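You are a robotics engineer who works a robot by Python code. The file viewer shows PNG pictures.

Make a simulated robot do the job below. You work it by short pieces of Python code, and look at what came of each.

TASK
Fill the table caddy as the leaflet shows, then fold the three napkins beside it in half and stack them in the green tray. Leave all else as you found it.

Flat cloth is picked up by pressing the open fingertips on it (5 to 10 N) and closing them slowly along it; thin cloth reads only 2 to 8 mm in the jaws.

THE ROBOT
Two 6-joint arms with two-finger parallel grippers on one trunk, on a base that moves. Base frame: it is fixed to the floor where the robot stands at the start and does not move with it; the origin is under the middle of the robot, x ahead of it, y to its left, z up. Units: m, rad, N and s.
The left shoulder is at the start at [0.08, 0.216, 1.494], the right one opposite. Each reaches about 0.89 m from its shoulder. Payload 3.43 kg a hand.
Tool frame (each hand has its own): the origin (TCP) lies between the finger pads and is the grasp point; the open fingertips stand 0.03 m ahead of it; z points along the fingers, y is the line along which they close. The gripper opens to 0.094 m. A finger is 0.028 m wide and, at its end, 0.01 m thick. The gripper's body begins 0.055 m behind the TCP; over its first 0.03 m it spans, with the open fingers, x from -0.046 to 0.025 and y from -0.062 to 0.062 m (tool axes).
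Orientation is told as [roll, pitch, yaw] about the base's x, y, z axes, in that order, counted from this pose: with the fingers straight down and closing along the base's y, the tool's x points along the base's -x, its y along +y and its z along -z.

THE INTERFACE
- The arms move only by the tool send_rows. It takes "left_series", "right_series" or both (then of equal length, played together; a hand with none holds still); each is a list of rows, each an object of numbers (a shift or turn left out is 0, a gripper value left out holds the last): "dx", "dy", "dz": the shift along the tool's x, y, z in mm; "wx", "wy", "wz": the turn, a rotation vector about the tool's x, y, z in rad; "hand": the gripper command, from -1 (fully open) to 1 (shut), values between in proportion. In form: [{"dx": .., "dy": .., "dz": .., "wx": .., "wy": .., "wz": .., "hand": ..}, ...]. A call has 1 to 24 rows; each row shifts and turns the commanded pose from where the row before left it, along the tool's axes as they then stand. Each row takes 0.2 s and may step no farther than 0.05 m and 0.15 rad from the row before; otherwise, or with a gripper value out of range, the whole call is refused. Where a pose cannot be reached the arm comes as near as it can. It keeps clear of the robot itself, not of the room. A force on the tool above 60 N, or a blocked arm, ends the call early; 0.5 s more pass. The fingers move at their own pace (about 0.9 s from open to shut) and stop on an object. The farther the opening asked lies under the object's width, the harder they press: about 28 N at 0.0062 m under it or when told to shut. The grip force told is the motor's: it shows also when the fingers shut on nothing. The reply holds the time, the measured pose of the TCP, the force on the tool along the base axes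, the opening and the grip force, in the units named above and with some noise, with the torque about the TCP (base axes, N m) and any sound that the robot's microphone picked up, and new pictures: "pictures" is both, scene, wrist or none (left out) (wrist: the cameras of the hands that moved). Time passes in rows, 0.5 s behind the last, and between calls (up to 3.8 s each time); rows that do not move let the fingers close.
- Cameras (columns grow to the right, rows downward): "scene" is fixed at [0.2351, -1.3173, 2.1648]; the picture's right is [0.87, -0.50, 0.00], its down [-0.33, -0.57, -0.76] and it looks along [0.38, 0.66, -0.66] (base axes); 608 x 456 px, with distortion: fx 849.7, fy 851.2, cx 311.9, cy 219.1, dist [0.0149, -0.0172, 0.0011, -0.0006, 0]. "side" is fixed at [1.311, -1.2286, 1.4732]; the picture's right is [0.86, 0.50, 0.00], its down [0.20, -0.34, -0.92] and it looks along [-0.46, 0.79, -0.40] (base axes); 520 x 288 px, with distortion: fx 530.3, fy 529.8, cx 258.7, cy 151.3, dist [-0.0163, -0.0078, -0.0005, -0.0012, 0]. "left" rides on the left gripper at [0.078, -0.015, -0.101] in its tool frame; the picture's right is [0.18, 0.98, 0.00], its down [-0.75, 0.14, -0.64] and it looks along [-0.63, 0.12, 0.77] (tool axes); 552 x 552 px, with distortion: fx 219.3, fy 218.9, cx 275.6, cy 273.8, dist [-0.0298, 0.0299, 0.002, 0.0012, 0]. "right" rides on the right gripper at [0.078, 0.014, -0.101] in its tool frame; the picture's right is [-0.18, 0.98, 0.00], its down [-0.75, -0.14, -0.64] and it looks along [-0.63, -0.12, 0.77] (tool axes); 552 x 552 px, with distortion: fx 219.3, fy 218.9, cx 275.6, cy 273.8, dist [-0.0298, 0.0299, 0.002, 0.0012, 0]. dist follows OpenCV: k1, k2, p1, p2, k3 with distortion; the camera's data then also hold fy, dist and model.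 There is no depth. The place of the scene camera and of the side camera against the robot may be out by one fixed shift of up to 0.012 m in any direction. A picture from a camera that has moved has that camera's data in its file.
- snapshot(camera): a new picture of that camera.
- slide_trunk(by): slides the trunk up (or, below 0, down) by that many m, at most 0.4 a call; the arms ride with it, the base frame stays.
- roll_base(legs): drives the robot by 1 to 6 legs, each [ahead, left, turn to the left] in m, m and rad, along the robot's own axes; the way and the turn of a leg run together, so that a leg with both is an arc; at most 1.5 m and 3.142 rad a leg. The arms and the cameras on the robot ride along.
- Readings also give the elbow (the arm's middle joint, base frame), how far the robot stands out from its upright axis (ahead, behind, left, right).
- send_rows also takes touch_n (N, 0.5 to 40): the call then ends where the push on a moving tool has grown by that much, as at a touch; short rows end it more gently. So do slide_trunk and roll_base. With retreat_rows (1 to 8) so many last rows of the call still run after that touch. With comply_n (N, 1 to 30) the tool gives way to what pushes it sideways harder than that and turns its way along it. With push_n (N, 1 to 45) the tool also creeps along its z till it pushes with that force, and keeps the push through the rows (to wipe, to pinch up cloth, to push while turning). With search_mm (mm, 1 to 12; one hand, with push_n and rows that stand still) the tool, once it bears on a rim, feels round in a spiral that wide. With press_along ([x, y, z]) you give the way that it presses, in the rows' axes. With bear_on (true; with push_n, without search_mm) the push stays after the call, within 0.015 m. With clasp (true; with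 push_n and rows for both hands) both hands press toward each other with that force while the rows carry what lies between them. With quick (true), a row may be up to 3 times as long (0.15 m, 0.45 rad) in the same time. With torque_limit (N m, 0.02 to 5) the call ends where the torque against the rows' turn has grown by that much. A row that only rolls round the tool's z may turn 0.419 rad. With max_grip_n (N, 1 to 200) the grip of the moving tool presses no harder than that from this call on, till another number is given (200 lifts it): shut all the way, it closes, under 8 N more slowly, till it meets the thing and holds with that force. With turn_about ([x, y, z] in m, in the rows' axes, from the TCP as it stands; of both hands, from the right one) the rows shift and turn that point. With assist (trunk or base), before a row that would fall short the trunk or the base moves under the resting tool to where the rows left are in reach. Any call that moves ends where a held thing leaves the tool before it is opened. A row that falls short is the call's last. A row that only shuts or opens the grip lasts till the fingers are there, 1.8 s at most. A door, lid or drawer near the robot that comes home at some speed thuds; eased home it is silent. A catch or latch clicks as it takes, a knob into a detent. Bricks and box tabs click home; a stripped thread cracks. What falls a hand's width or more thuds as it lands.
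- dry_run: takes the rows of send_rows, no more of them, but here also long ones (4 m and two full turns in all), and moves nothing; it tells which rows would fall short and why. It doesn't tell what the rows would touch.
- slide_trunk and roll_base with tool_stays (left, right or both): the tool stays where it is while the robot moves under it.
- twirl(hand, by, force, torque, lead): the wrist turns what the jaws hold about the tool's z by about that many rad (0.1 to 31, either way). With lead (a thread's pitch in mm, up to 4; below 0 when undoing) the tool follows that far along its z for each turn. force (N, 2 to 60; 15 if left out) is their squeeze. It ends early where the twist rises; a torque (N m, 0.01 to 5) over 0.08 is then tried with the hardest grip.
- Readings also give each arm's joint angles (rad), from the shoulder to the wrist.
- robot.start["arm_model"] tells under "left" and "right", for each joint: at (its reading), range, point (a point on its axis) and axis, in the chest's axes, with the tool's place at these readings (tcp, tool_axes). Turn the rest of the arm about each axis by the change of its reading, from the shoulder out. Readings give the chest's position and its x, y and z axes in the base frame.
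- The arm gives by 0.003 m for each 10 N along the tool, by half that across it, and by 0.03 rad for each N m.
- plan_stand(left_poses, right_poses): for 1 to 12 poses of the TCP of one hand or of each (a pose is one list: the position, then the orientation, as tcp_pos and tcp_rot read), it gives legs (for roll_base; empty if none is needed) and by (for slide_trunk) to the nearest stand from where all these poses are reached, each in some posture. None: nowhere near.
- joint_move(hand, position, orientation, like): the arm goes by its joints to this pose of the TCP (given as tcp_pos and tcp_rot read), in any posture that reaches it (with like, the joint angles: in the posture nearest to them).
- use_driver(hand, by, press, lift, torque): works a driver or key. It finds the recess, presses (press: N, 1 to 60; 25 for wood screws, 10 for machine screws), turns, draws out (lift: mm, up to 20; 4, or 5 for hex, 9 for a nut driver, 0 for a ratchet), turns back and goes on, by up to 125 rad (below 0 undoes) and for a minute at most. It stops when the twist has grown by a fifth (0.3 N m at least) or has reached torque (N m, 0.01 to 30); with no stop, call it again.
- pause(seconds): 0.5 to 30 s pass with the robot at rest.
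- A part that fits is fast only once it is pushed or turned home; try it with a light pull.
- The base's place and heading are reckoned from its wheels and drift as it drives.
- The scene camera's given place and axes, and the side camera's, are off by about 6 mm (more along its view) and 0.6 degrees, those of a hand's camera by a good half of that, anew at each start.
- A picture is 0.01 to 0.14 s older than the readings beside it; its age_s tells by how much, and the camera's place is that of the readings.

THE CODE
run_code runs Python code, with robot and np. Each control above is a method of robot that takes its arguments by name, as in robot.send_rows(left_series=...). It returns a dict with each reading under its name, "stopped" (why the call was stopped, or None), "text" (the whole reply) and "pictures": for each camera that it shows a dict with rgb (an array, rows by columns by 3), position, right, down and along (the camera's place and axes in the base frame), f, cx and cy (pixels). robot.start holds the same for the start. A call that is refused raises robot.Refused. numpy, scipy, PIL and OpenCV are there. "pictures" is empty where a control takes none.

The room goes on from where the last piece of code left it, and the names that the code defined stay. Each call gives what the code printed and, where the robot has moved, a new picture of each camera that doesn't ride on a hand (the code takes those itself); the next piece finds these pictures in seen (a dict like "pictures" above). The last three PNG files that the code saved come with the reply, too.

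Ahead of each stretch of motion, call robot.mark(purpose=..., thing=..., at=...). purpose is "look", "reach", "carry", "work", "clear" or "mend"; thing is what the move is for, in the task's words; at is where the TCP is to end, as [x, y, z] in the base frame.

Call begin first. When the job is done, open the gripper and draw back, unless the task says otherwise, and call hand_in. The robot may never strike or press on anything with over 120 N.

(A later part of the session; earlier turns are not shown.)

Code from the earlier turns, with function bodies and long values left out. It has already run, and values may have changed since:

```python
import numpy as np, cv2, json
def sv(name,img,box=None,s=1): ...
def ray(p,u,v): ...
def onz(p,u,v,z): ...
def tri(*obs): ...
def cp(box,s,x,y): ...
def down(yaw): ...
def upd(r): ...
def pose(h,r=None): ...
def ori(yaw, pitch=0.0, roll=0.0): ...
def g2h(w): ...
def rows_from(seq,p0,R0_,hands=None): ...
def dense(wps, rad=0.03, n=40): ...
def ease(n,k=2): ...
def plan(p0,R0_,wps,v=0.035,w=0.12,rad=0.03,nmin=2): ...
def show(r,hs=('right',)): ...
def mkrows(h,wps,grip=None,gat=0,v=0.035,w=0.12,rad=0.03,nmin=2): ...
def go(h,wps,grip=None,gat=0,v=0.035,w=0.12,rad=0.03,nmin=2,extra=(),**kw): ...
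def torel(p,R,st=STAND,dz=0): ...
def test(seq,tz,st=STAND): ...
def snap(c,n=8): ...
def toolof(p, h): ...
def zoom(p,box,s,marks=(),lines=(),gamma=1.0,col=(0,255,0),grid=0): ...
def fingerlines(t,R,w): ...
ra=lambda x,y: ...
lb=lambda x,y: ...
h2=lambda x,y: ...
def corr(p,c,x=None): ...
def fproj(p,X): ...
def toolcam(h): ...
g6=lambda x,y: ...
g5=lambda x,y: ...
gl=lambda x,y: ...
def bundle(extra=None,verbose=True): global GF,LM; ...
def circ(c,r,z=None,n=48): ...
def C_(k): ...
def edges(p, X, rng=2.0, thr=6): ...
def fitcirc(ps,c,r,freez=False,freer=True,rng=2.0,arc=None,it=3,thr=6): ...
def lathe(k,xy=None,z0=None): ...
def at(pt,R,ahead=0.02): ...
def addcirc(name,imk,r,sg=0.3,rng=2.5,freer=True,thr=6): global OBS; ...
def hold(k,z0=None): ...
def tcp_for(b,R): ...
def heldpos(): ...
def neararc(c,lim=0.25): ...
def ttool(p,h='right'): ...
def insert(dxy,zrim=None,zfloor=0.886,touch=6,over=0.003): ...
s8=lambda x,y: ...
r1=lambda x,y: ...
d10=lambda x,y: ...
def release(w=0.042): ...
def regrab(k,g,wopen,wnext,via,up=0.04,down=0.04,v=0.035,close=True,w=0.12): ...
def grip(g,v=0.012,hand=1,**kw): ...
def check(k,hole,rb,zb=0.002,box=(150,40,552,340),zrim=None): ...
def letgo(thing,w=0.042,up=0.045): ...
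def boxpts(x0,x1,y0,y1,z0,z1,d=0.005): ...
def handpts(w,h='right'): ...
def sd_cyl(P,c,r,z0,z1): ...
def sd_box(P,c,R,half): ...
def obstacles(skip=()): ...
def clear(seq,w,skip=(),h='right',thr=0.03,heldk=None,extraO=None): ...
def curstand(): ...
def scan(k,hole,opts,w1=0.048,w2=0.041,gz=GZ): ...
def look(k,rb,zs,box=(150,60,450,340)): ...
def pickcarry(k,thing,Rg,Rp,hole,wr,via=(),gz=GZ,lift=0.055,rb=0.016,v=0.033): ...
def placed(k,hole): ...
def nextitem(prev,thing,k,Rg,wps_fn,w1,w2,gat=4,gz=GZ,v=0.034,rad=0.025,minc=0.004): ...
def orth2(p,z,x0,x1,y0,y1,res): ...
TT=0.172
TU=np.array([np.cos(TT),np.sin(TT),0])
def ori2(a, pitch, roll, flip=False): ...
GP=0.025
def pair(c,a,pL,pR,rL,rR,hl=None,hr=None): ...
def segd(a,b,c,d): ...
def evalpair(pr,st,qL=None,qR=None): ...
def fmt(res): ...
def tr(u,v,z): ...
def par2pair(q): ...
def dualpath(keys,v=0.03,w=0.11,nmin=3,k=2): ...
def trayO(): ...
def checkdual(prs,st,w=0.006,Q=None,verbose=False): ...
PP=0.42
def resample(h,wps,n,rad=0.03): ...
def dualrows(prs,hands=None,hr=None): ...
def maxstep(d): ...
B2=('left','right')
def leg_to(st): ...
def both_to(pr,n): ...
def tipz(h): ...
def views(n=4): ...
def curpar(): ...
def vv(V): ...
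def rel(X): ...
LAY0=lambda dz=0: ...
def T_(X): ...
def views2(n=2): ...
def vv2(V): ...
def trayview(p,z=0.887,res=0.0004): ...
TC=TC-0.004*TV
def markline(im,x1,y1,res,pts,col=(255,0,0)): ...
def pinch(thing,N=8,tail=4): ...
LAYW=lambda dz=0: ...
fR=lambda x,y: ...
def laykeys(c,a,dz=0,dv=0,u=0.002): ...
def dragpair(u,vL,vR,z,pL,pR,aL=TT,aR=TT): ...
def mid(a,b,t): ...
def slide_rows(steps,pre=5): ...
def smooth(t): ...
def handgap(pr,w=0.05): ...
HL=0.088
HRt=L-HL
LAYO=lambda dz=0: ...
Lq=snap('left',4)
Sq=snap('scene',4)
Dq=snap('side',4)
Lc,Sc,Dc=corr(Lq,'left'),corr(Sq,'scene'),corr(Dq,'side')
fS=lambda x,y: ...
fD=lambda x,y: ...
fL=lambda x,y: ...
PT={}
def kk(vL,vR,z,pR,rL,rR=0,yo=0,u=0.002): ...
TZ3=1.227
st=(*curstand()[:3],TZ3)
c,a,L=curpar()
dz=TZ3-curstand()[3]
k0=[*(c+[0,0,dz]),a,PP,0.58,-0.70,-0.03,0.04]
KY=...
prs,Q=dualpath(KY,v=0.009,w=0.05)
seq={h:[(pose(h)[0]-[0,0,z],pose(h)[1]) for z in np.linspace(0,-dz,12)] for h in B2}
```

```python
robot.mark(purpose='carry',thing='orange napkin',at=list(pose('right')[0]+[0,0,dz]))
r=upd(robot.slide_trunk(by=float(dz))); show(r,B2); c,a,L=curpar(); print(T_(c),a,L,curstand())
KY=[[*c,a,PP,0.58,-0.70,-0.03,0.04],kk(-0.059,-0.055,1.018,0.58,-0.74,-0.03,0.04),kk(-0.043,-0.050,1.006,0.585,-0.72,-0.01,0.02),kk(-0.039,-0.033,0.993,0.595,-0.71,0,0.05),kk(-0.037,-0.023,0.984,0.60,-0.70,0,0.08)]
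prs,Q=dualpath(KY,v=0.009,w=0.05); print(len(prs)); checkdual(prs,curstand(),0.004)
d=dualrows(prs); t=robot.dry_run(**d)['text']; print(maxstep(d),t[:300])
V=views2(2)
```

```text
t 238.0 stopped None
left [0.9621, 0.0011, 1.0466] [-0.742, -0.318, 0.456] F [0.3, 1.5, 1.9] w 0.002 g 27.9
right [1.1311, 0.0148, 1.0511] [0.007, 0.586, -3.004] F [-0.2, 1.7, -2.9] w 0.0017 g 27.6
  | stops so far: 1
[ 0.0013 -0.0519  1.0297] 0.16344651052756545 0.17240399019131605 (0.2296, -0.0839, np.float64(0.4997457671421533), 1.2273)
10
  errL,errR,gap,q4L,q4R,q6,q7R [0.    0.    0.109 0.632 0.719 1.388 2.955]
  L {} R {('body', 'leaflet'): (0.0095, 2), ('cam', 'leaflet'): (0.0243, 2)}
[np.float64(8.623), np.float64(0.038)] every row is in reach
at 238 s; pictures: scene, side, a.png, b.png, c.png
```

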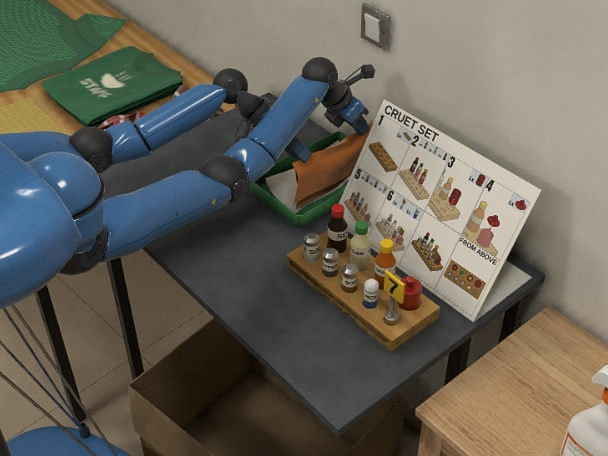

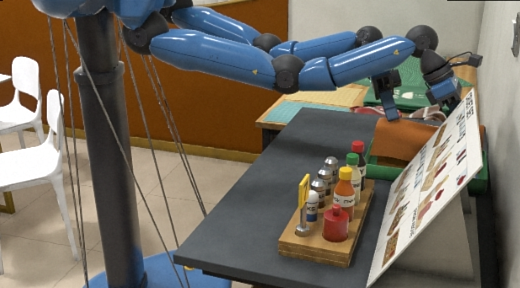

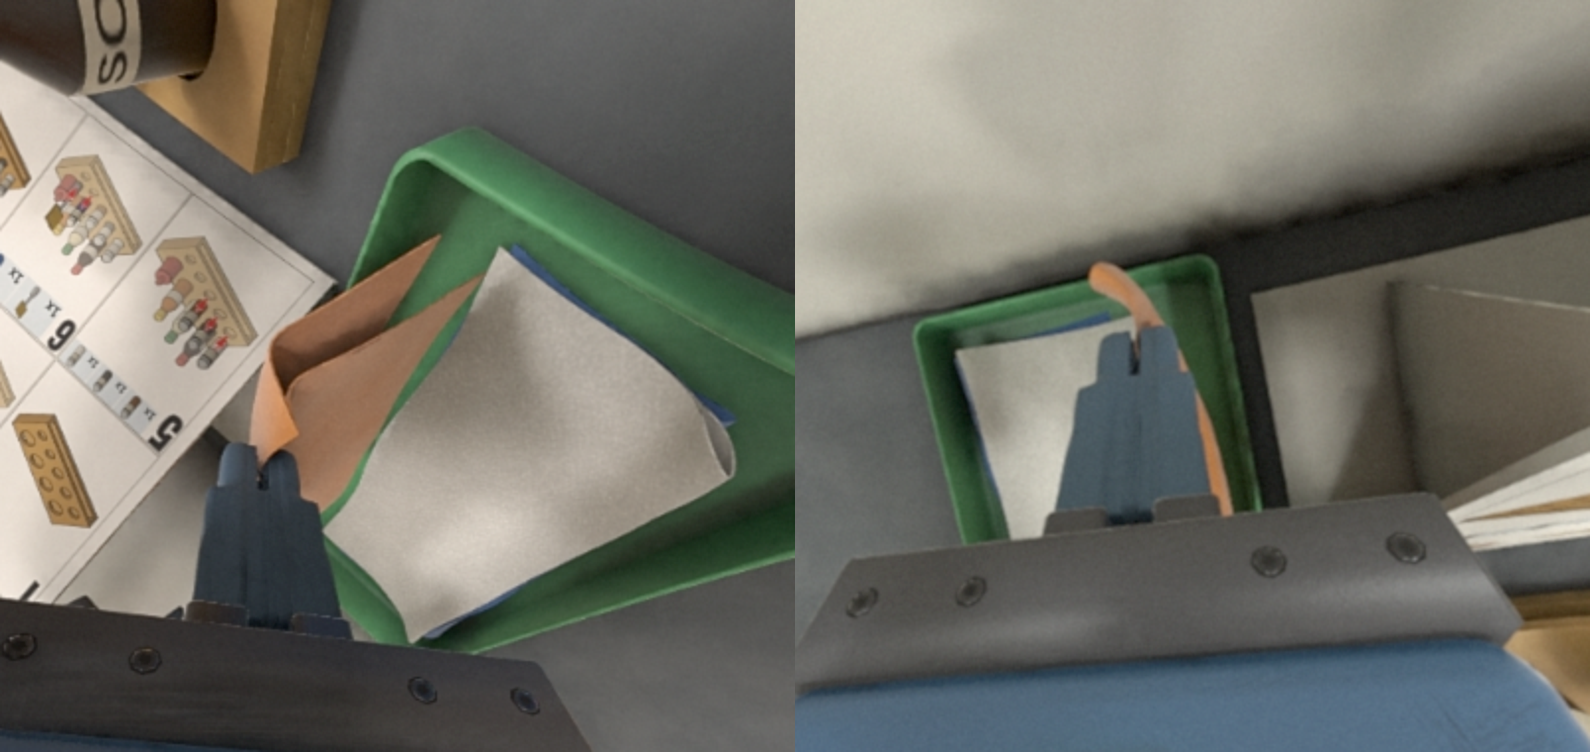

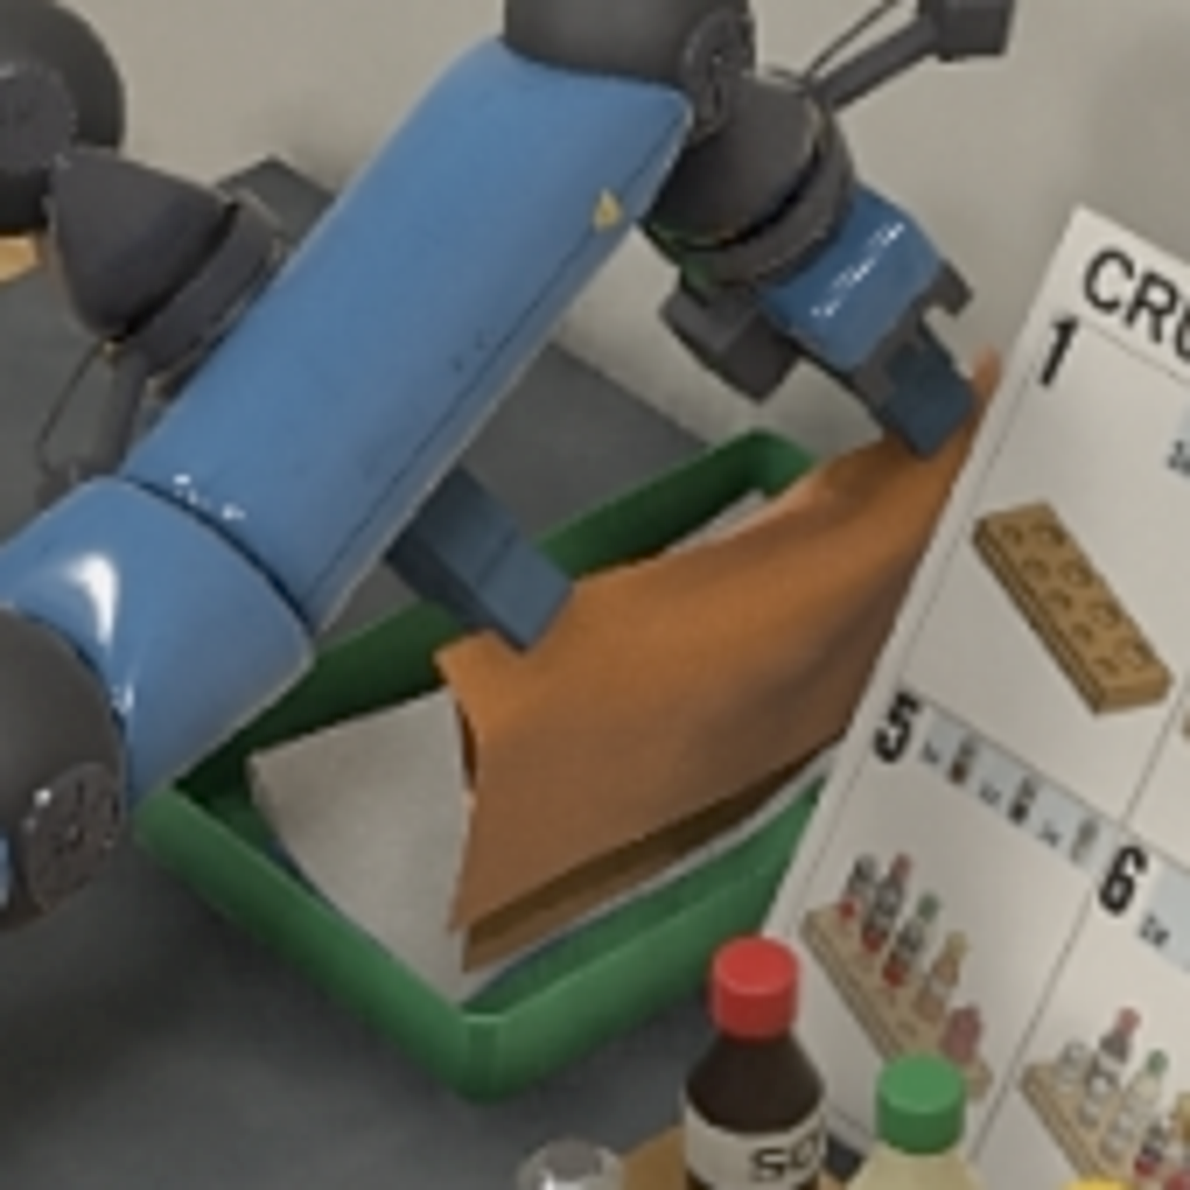

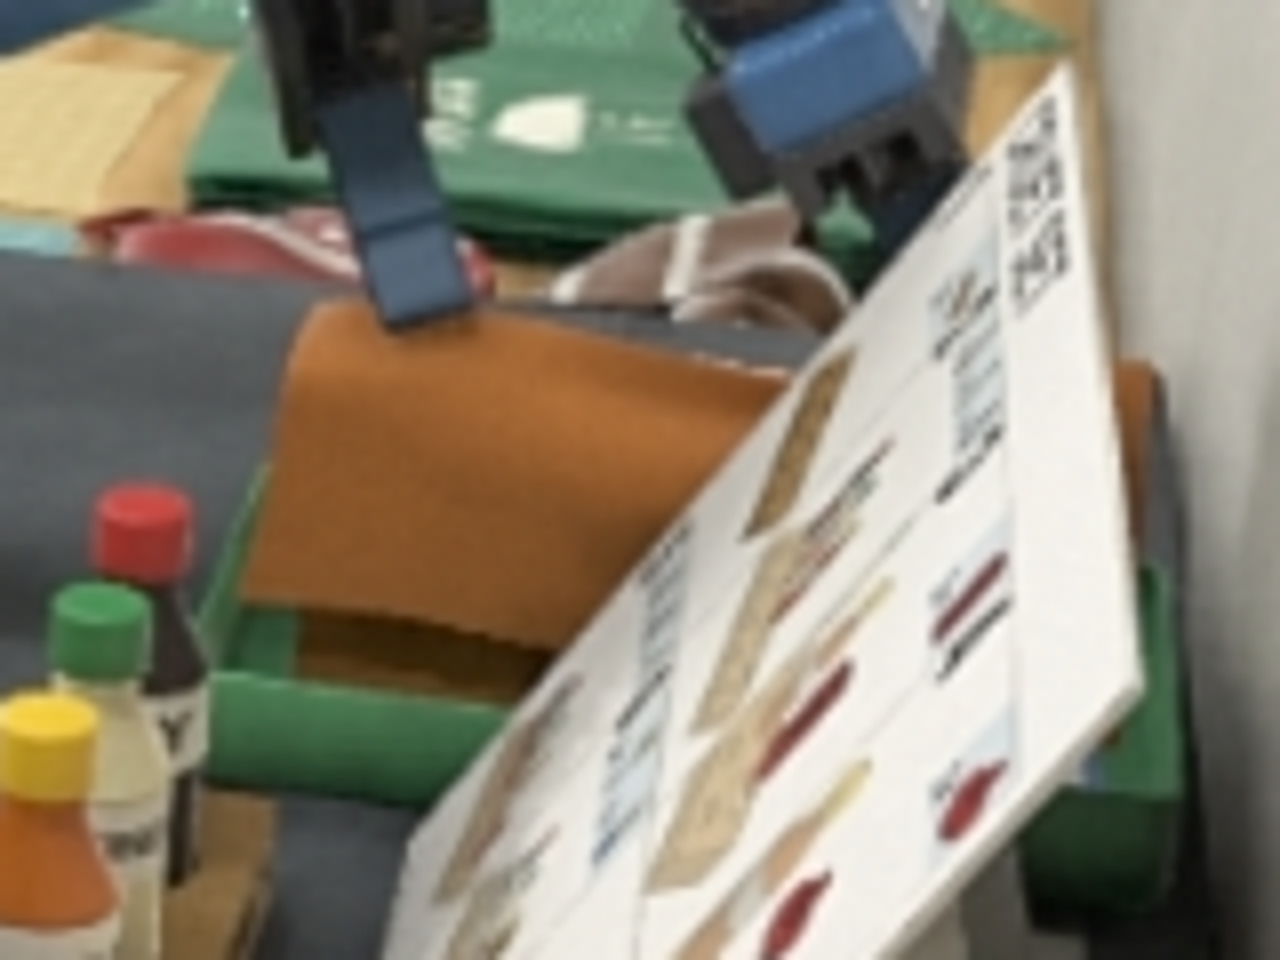

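```python
assert t.startswith('every row')
robot.mark(purpose='work',thing='orange napkin',at=list(prs[-1][1][0]))
r=upd(robot.send_rows(**d)); show(r,B2); c,a,L=curpar(); print(T_(c),a,L)
V=views2(2)
```

```text
t 240.6 stopped None
left [0.9593, 0.0147, 1.0006] [-0.747, -0.319, 0.529] F [0.7, 2.2, 2.4] w 0.002 g 28.1
right [1.1265, 0.0428, 1.0031] [-0.051, 0.595, -2.981] F [-0.1, -0.7, -0.1] w 0.0017 g 27.8
  | left joints allow a turn about the tool's z of: [3.316, -0.349]
  | right joints allow a turn about the tool's z of: [5.934, 0.0]
  | stops so far: 1
[ 0.0019 -0.0294  0.9828] 0.2536181845843758 0.17279957049372982
at 241 s; pictures: scene, side, a.png, b.png, c.png
```

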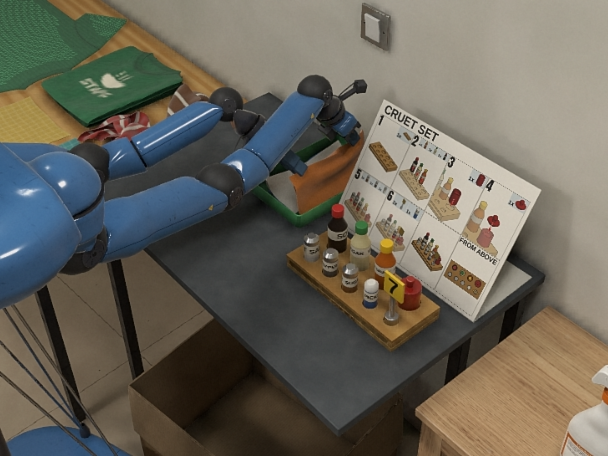

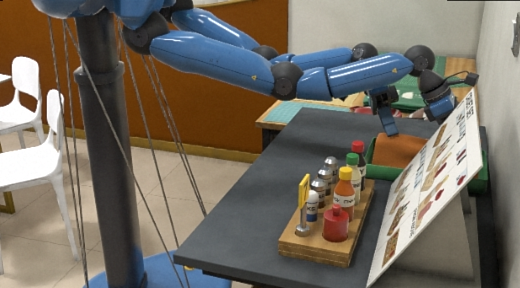

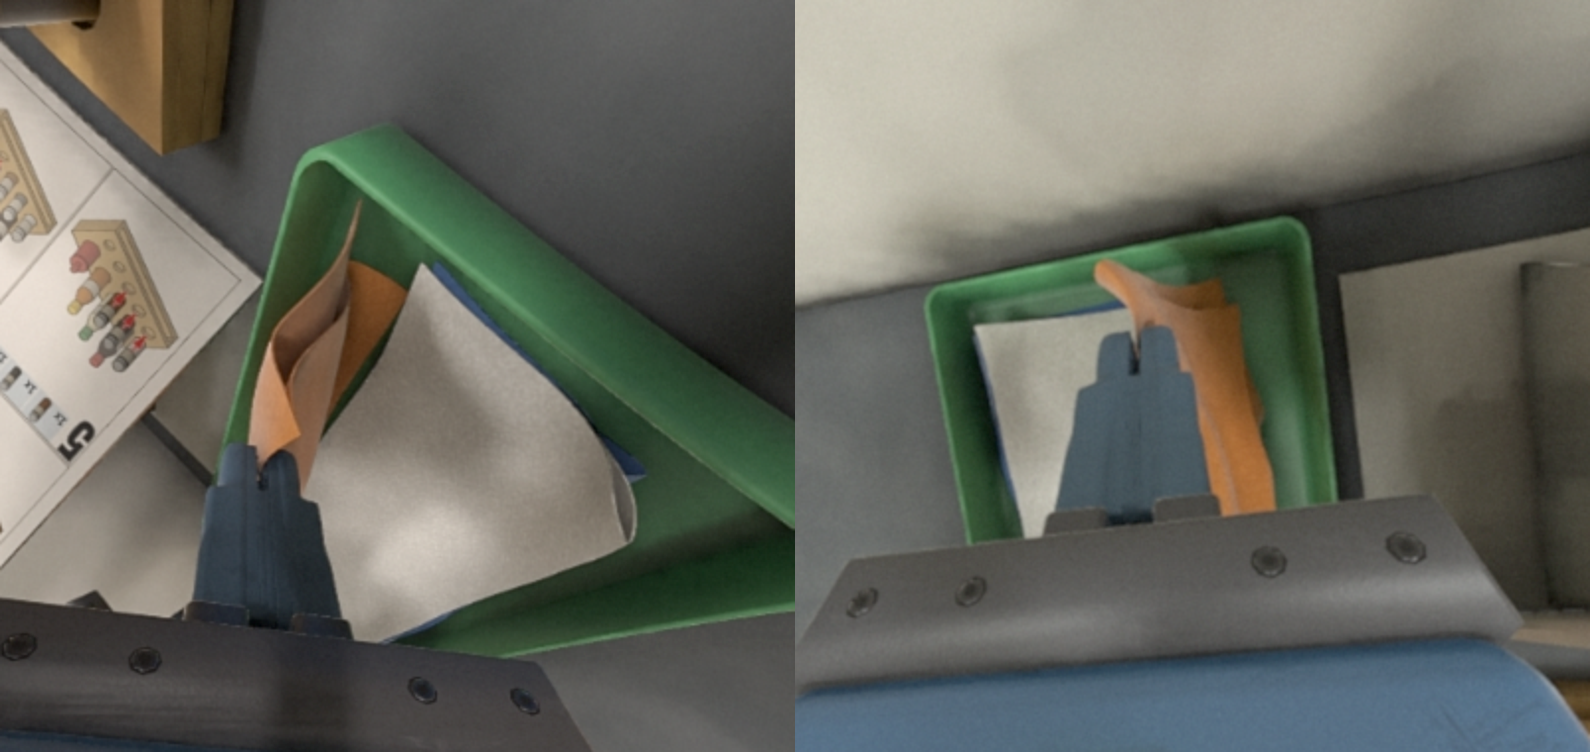

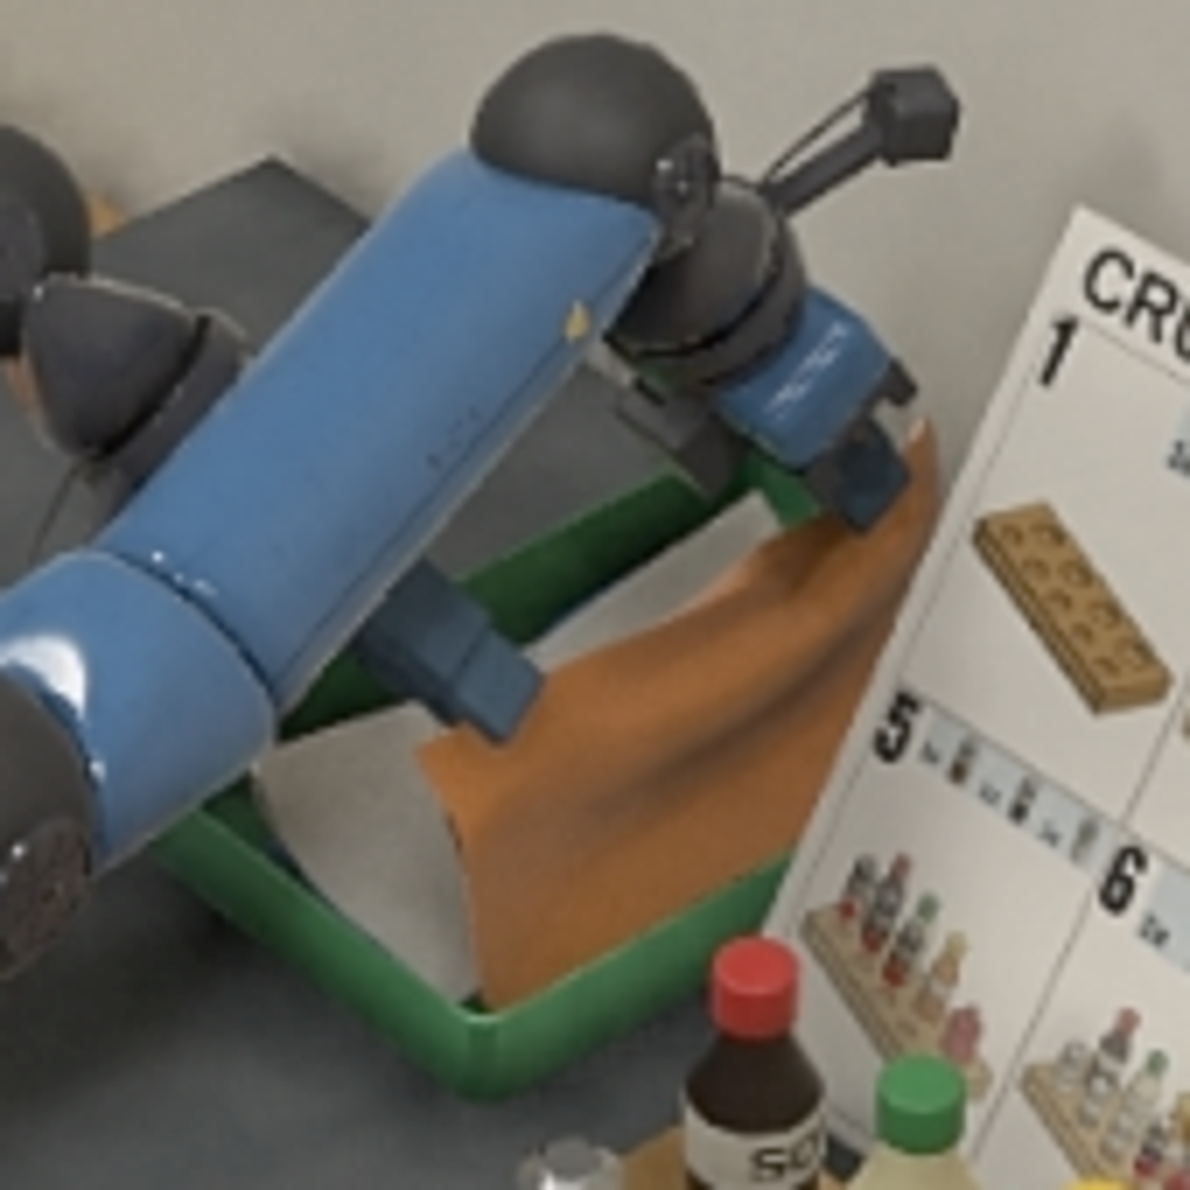

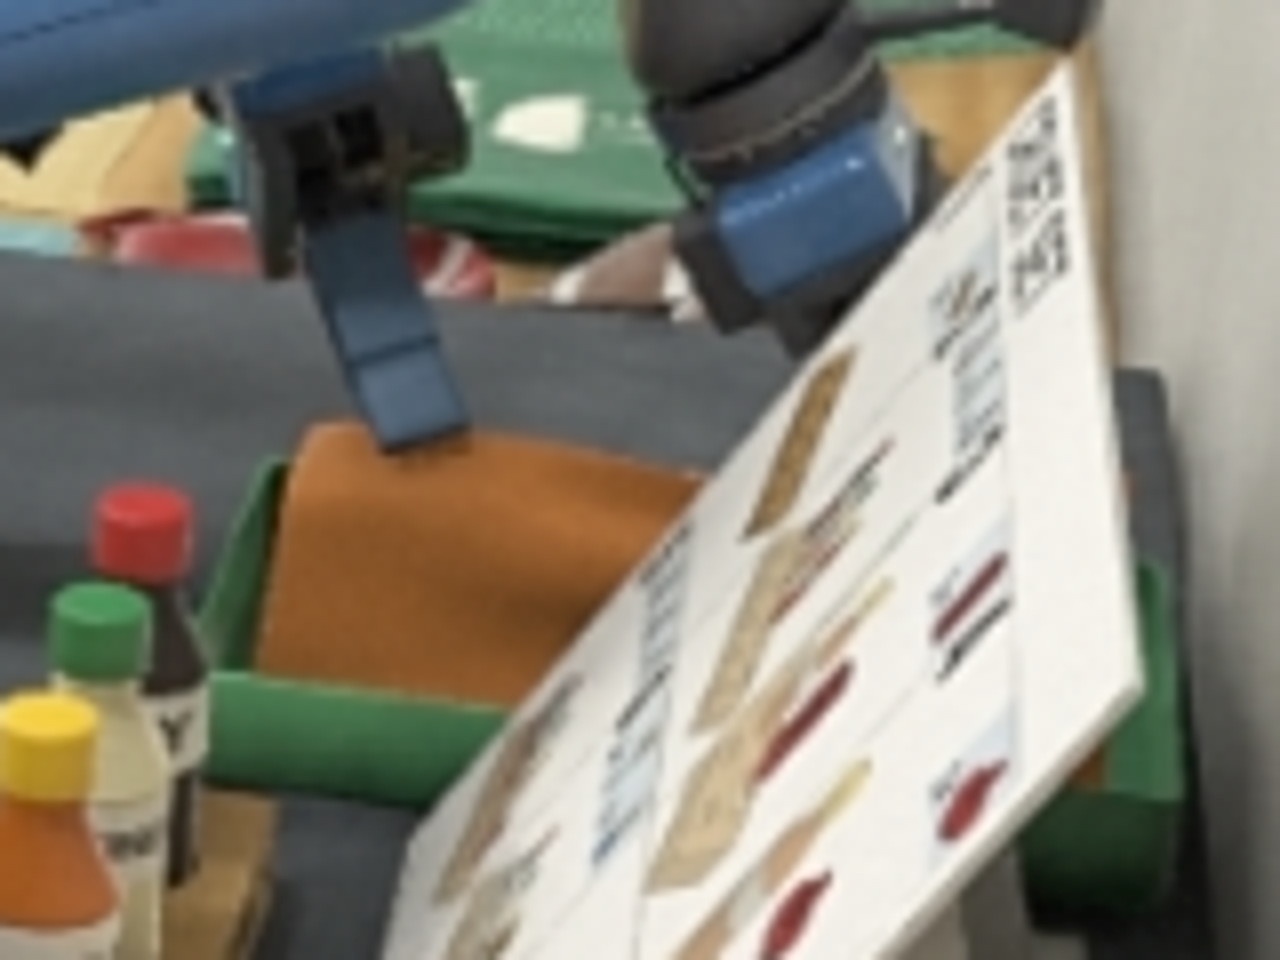

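```python
Lq=snap('left',6); Rq=snap('right',6)
sv('a.png',zoom(Lq,(260,80,390,270),6,gamma=0.7)); sv('b.png',zoom(Rq,(230,170,370,330),7,gamma=0.8))
Lc=corr(Lq,'left'); print('cam',T_(Lc['position']))
L_,R_,S_,D_=vv2(V)
def onu(p,x,y,u):
    o,r_=ray(p,x,y); t=(u-(o-TC)@TU)/(r_@TU); return T_(o+t*r_)
print('hem corner on z',T_(onz(*L_(406,290),0.887)), 'white corner',T_(onz(*L_(423,263),0.891)))
for n,p,u in(('turn',(350,262),-0.118),('topcorner',(361,201),-0.132),('topcorner',(361,201),-0.128)): print(n,onu(*L_(*p),u))
for n,p in dict(farbot=(1222,281),fartop=(1240,306)).items(): print(n,T_(onz(*R_(*p),0.889)))
```

```text
cam [-0.2139 -0.0049  1.0583]
hem corner on z [-0.1118 -0.0551  0.887 ] white corner [-0.1251 -0.0538  0.891 ]
turn [-0.118  -0.0733  0.9065]
topcorner [-0.132  -0.082   0.8998]
topcorner [-0.128  -0.0858  0.892 ]
farbot [ 0.1306 -0.0559  0.889 ]
fartop [ 0.1162 -0.0636  0.889 ]
at 241 s; pictures: a.png, b.png
```

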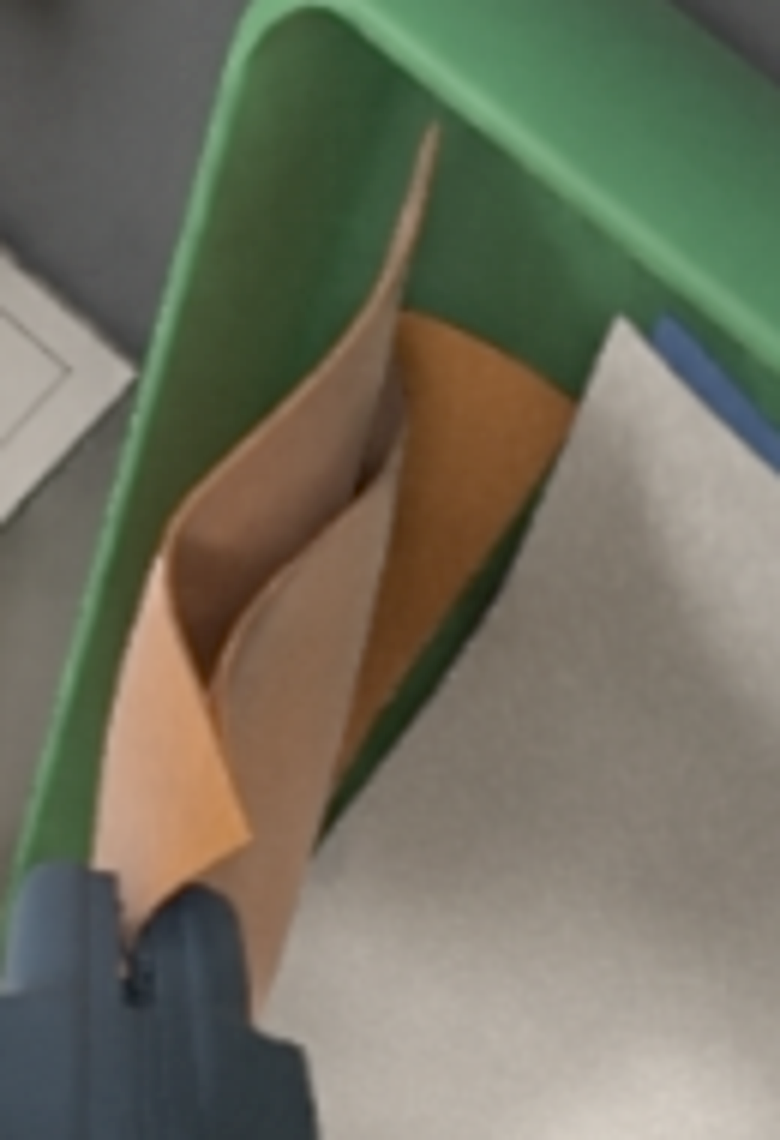

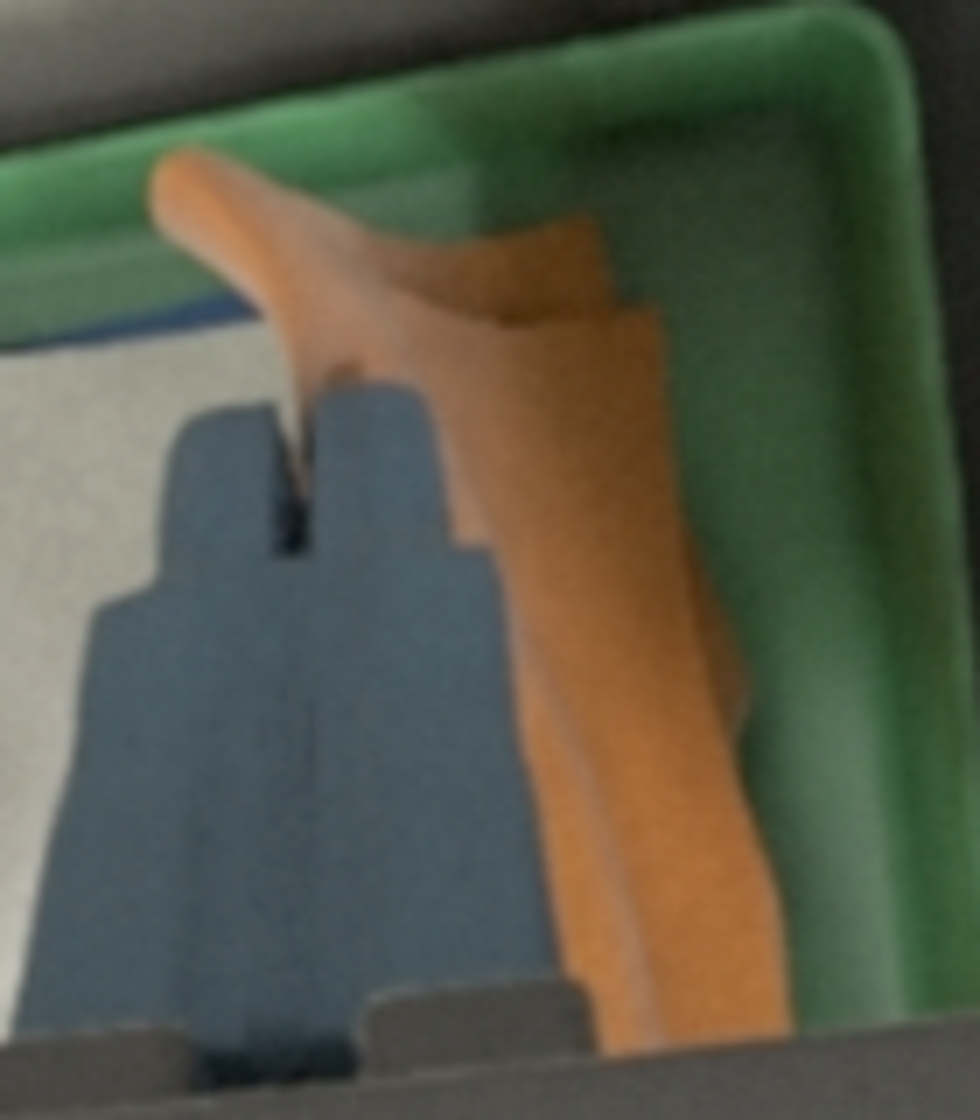

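```python
c,a,L=curpar()
KM=[[*c,a,PP,0.60,-0.70,0,0.08],kk(-0.028,-0.036,1.003,0.59,-0.68,-0.01,0.0),kk(-0.023,-0.045,1.014,0.58,-0.66,-0.02,-0.04)]
prs,Q=dualpath(KM,v=0.010,w=0.06); print(len(prs)); checkdual(prs,curstand(),0.004)
d=dualrows(prs); t=robot.dry_run(**d)['text']; print(maxstep(d),t[:300]); assert t.startswith('every row')
robot.mark(purpose='mend',thing='orange napkin',at=list(prs[-1][1][0]))
r=upd(robot.send_rows(**d)); show(r,B2); c,a,L=curpar(); print(T_(c),a,L)
def views3():
    Lq=snap('left',3); Rq=snap('right',4); Sq=snap('scene',2); Dq=snap('side',2)
    sv('a.png',np.hstack([zoom(Lq,(200,70,420,290),3.6,gamma=0.75),zoom(Rq,(200,130,420,350),3.6,gamma=0.8)]))
    sv('b.png',np.hstack([zoom(Sq,(240,100,390,240),5.3,gamma=0.8),zoom(Dq,(350,90,490,220),5.71,gamma=0.9)[:742]]))
    Lc,Rc_,Sc,Dc=corr(Lq,'left'),corr(Rq,'right'),corr(Sq,'scene'),corr(Dq,'side')
    return (lambda x,y:(Lc,*cp((200,70),3.6,x,y))),(lambda x,y:(Rc_,*cp((200,130),3.6,x-792,y))),(lambda x,y:(Sc,*cp((240,100),5.3,x,y))),(lambda x,y:(Dc,*cp((350,90),5.71,x-795,y)))
L_,R_,S_,D_=views3()
```

```text
6
  errL,errR,gap,q4L,q4R,q6,q7R [0.    0.    0.113 0.522 0.672 1.355 2.925]
  L {} R {('body', 'leaflet'): (0.0242, 5)}
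[np.float64(9.337), np.float64(0.055)] every row is in reach
t 242.5 stopped None
left [0.9597, 0.0302, 1.0319] [-0.712, -0.326, 0.321] F [3.3, -1.3, -0.2] w 0.002 g 28.0
right [1.1305, 0.0241, 1.0351] [0.047, 0.578, -3.037] F [-1.1, 2.5, -2.7] w 0.0017 g 27.5
  | left joints allow a turn about the tool's z of: [3.142, -0.698]
  | right joints allow a turn about the tool's z of: [5.76, -0.175]
  | stops so far: 1
[ 0.0021 -0.0339  1.0141] 0.04457789920530449 0.17375910711492612
at 243 s; pictures: scene, side, a.png, b.png
```

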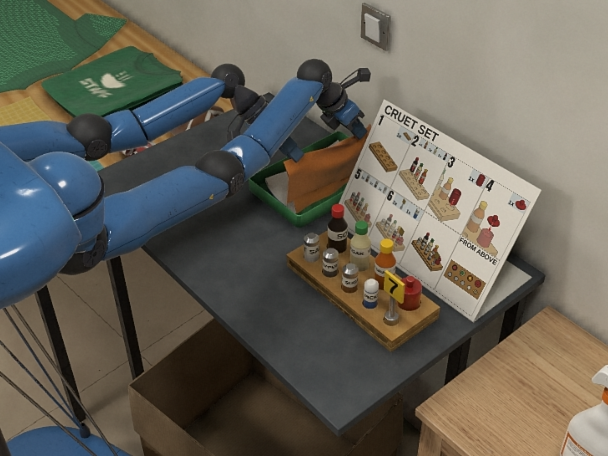

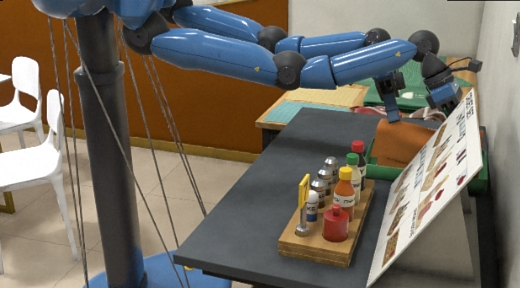

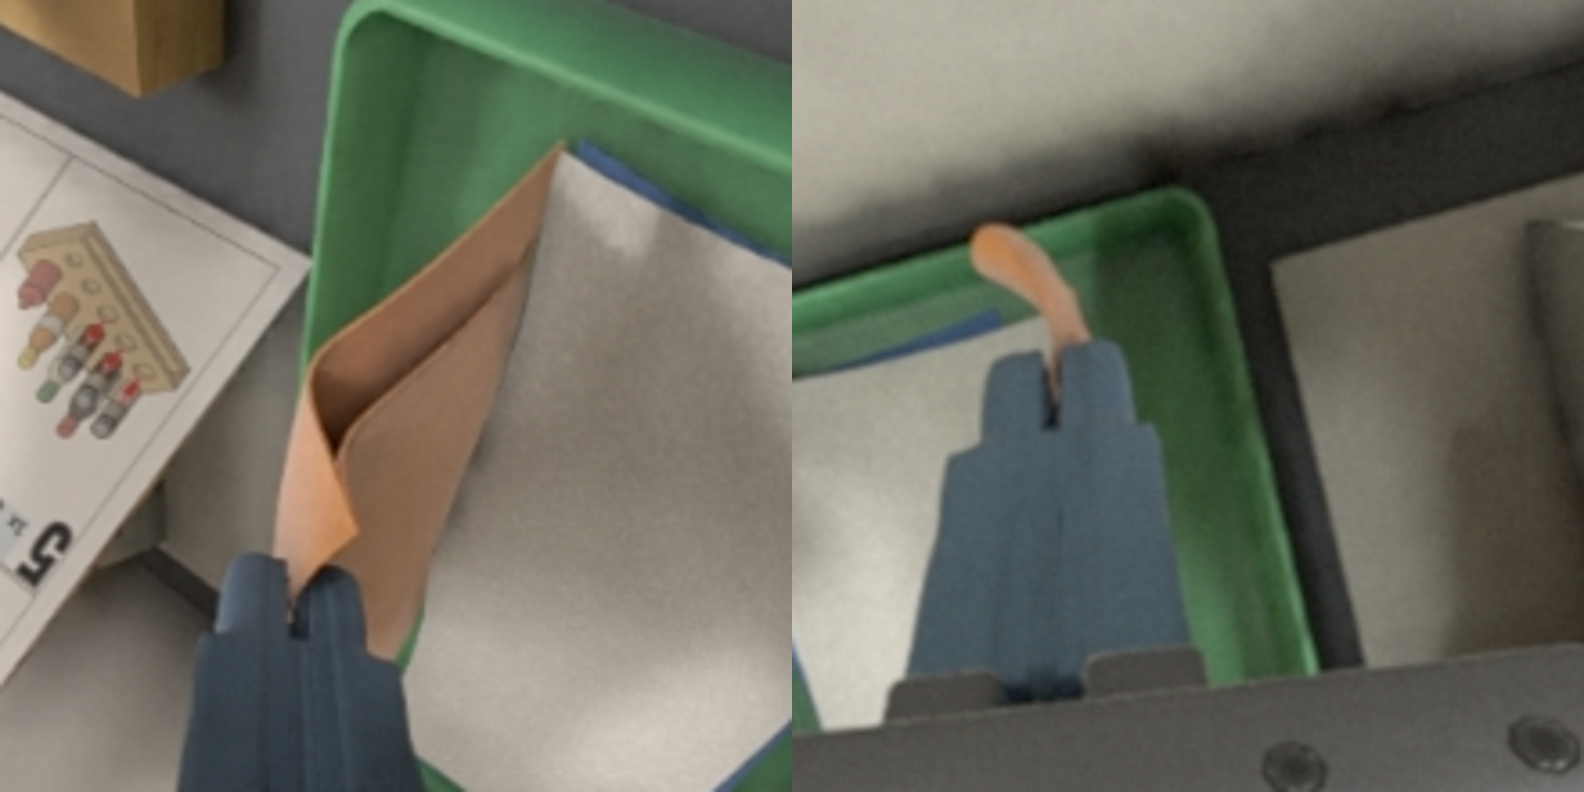

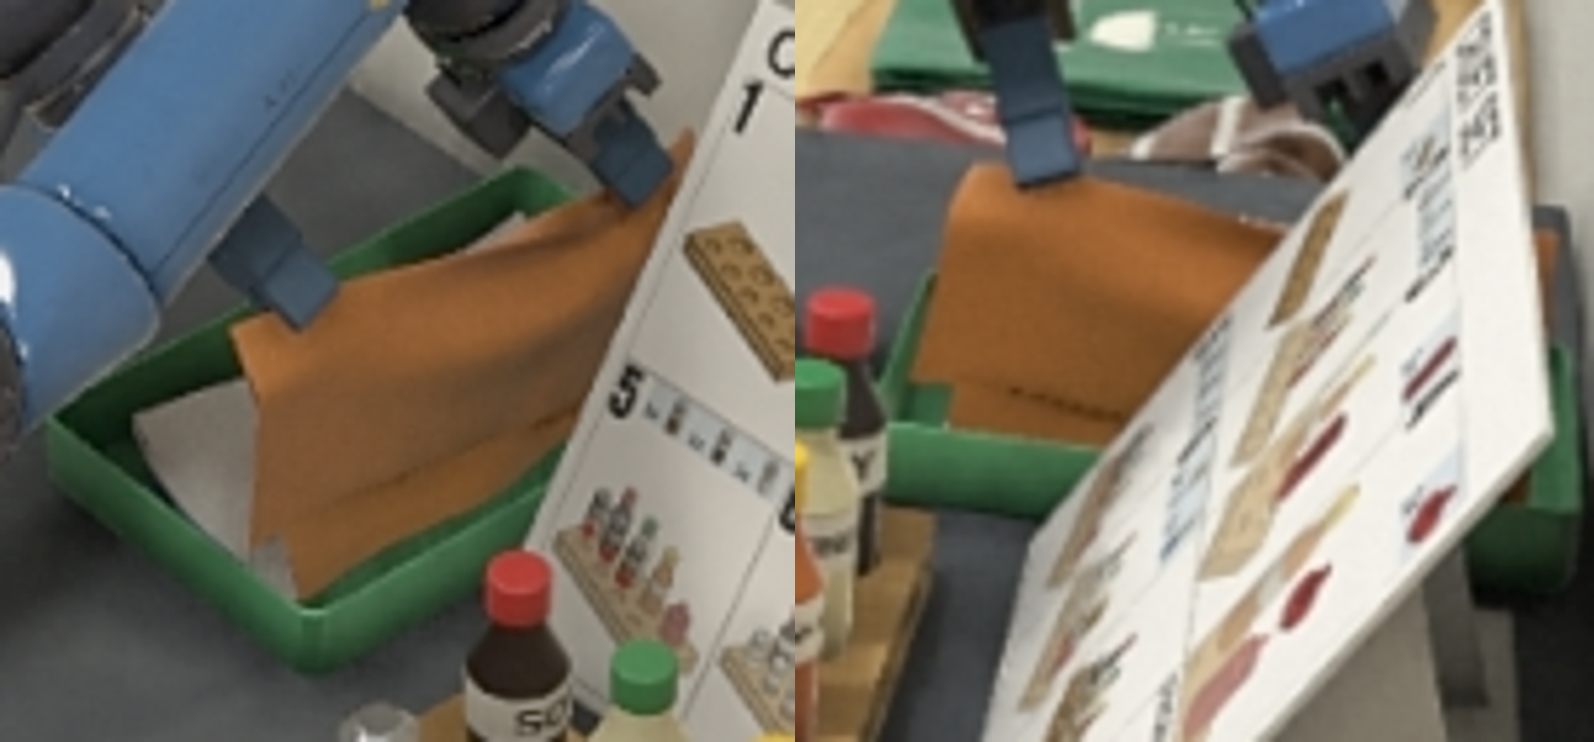

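```python
for n,o in dict(top=[L_(563,143),S_(251,547),D_(911,378)],bot=[L_(525,262),S_(298,598)]).items():
    X,e=tri(*o); print(n,T_(X),e)
c,a,L=curpar()
KM=[[*c,a,PP,0.58,-0.66,-0.02,-0.04],kk(-0.016,-0.043,1.002,0.585,-0.66,-0.01,-0.05),kk(-0.022,-0.031,0.993,0.595,-0.68,0,-0.01),kk(-0.033,-0.022,0.986,0.60,-0.70,0,0.07)]
prs,Q=dualpath(KM,v=0.008,w=0.06); print(len(prs)); checkdual(prs,curstand(),0.004)
d=dualrows(prs); t=robot.dry_run(**d)['text']; print(maxstep(d),t[:300]); assert t.startswith('every row')
robot.mark(purpose='work',thing='orange napkin',at=list(prs[-1][1][0]))
r=upd(robot.send_rows(**d)); show(r,B2); c,a,L=curpar(); print(T_(c),a,L)
L_,R_,S_,D_=views3()
```

```text
top [-0.136  -0.0413  0.9192] [0.0012, 0.0008, 0.0006]
bot [-0.109  -0.0501  0.8894] [0.0085, 0.0085]
8
  errL,errR,gap,q4L,q4R,q6,q7R [0.    0.    0.114 0.445 0.666 1.353 2.918]
  L {} R {('body', 'leaflet'): (0.0245, 0)}
[np.float64(7.469), np.float64(0.057)] every row is in reach
t 245.0 stopped None
left [0.9585, 0.0182, 1.0033] [-0.738, -0.321, 0.511] F [2.4, 3.0, 0.6] w 0.002 g 28.8
right [1.127, 0.0435, 1.0071] [-0.049, 0.593, -2.991] F [-2.2, 1.3, -0.8] w 0.0017 g 28.0
  | left joints allow a turn about the tool's z of: [3.316, -0.349]
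  | right joints allow a turn about the tool's z of: [5.934, 0.0]
  | stops so far: 1
[ 0.002  -0.0274  0.9861] 0.23504408513530153 0.1735692651670326
at 245 s; pictures: scene, side, a.png, b.png
```

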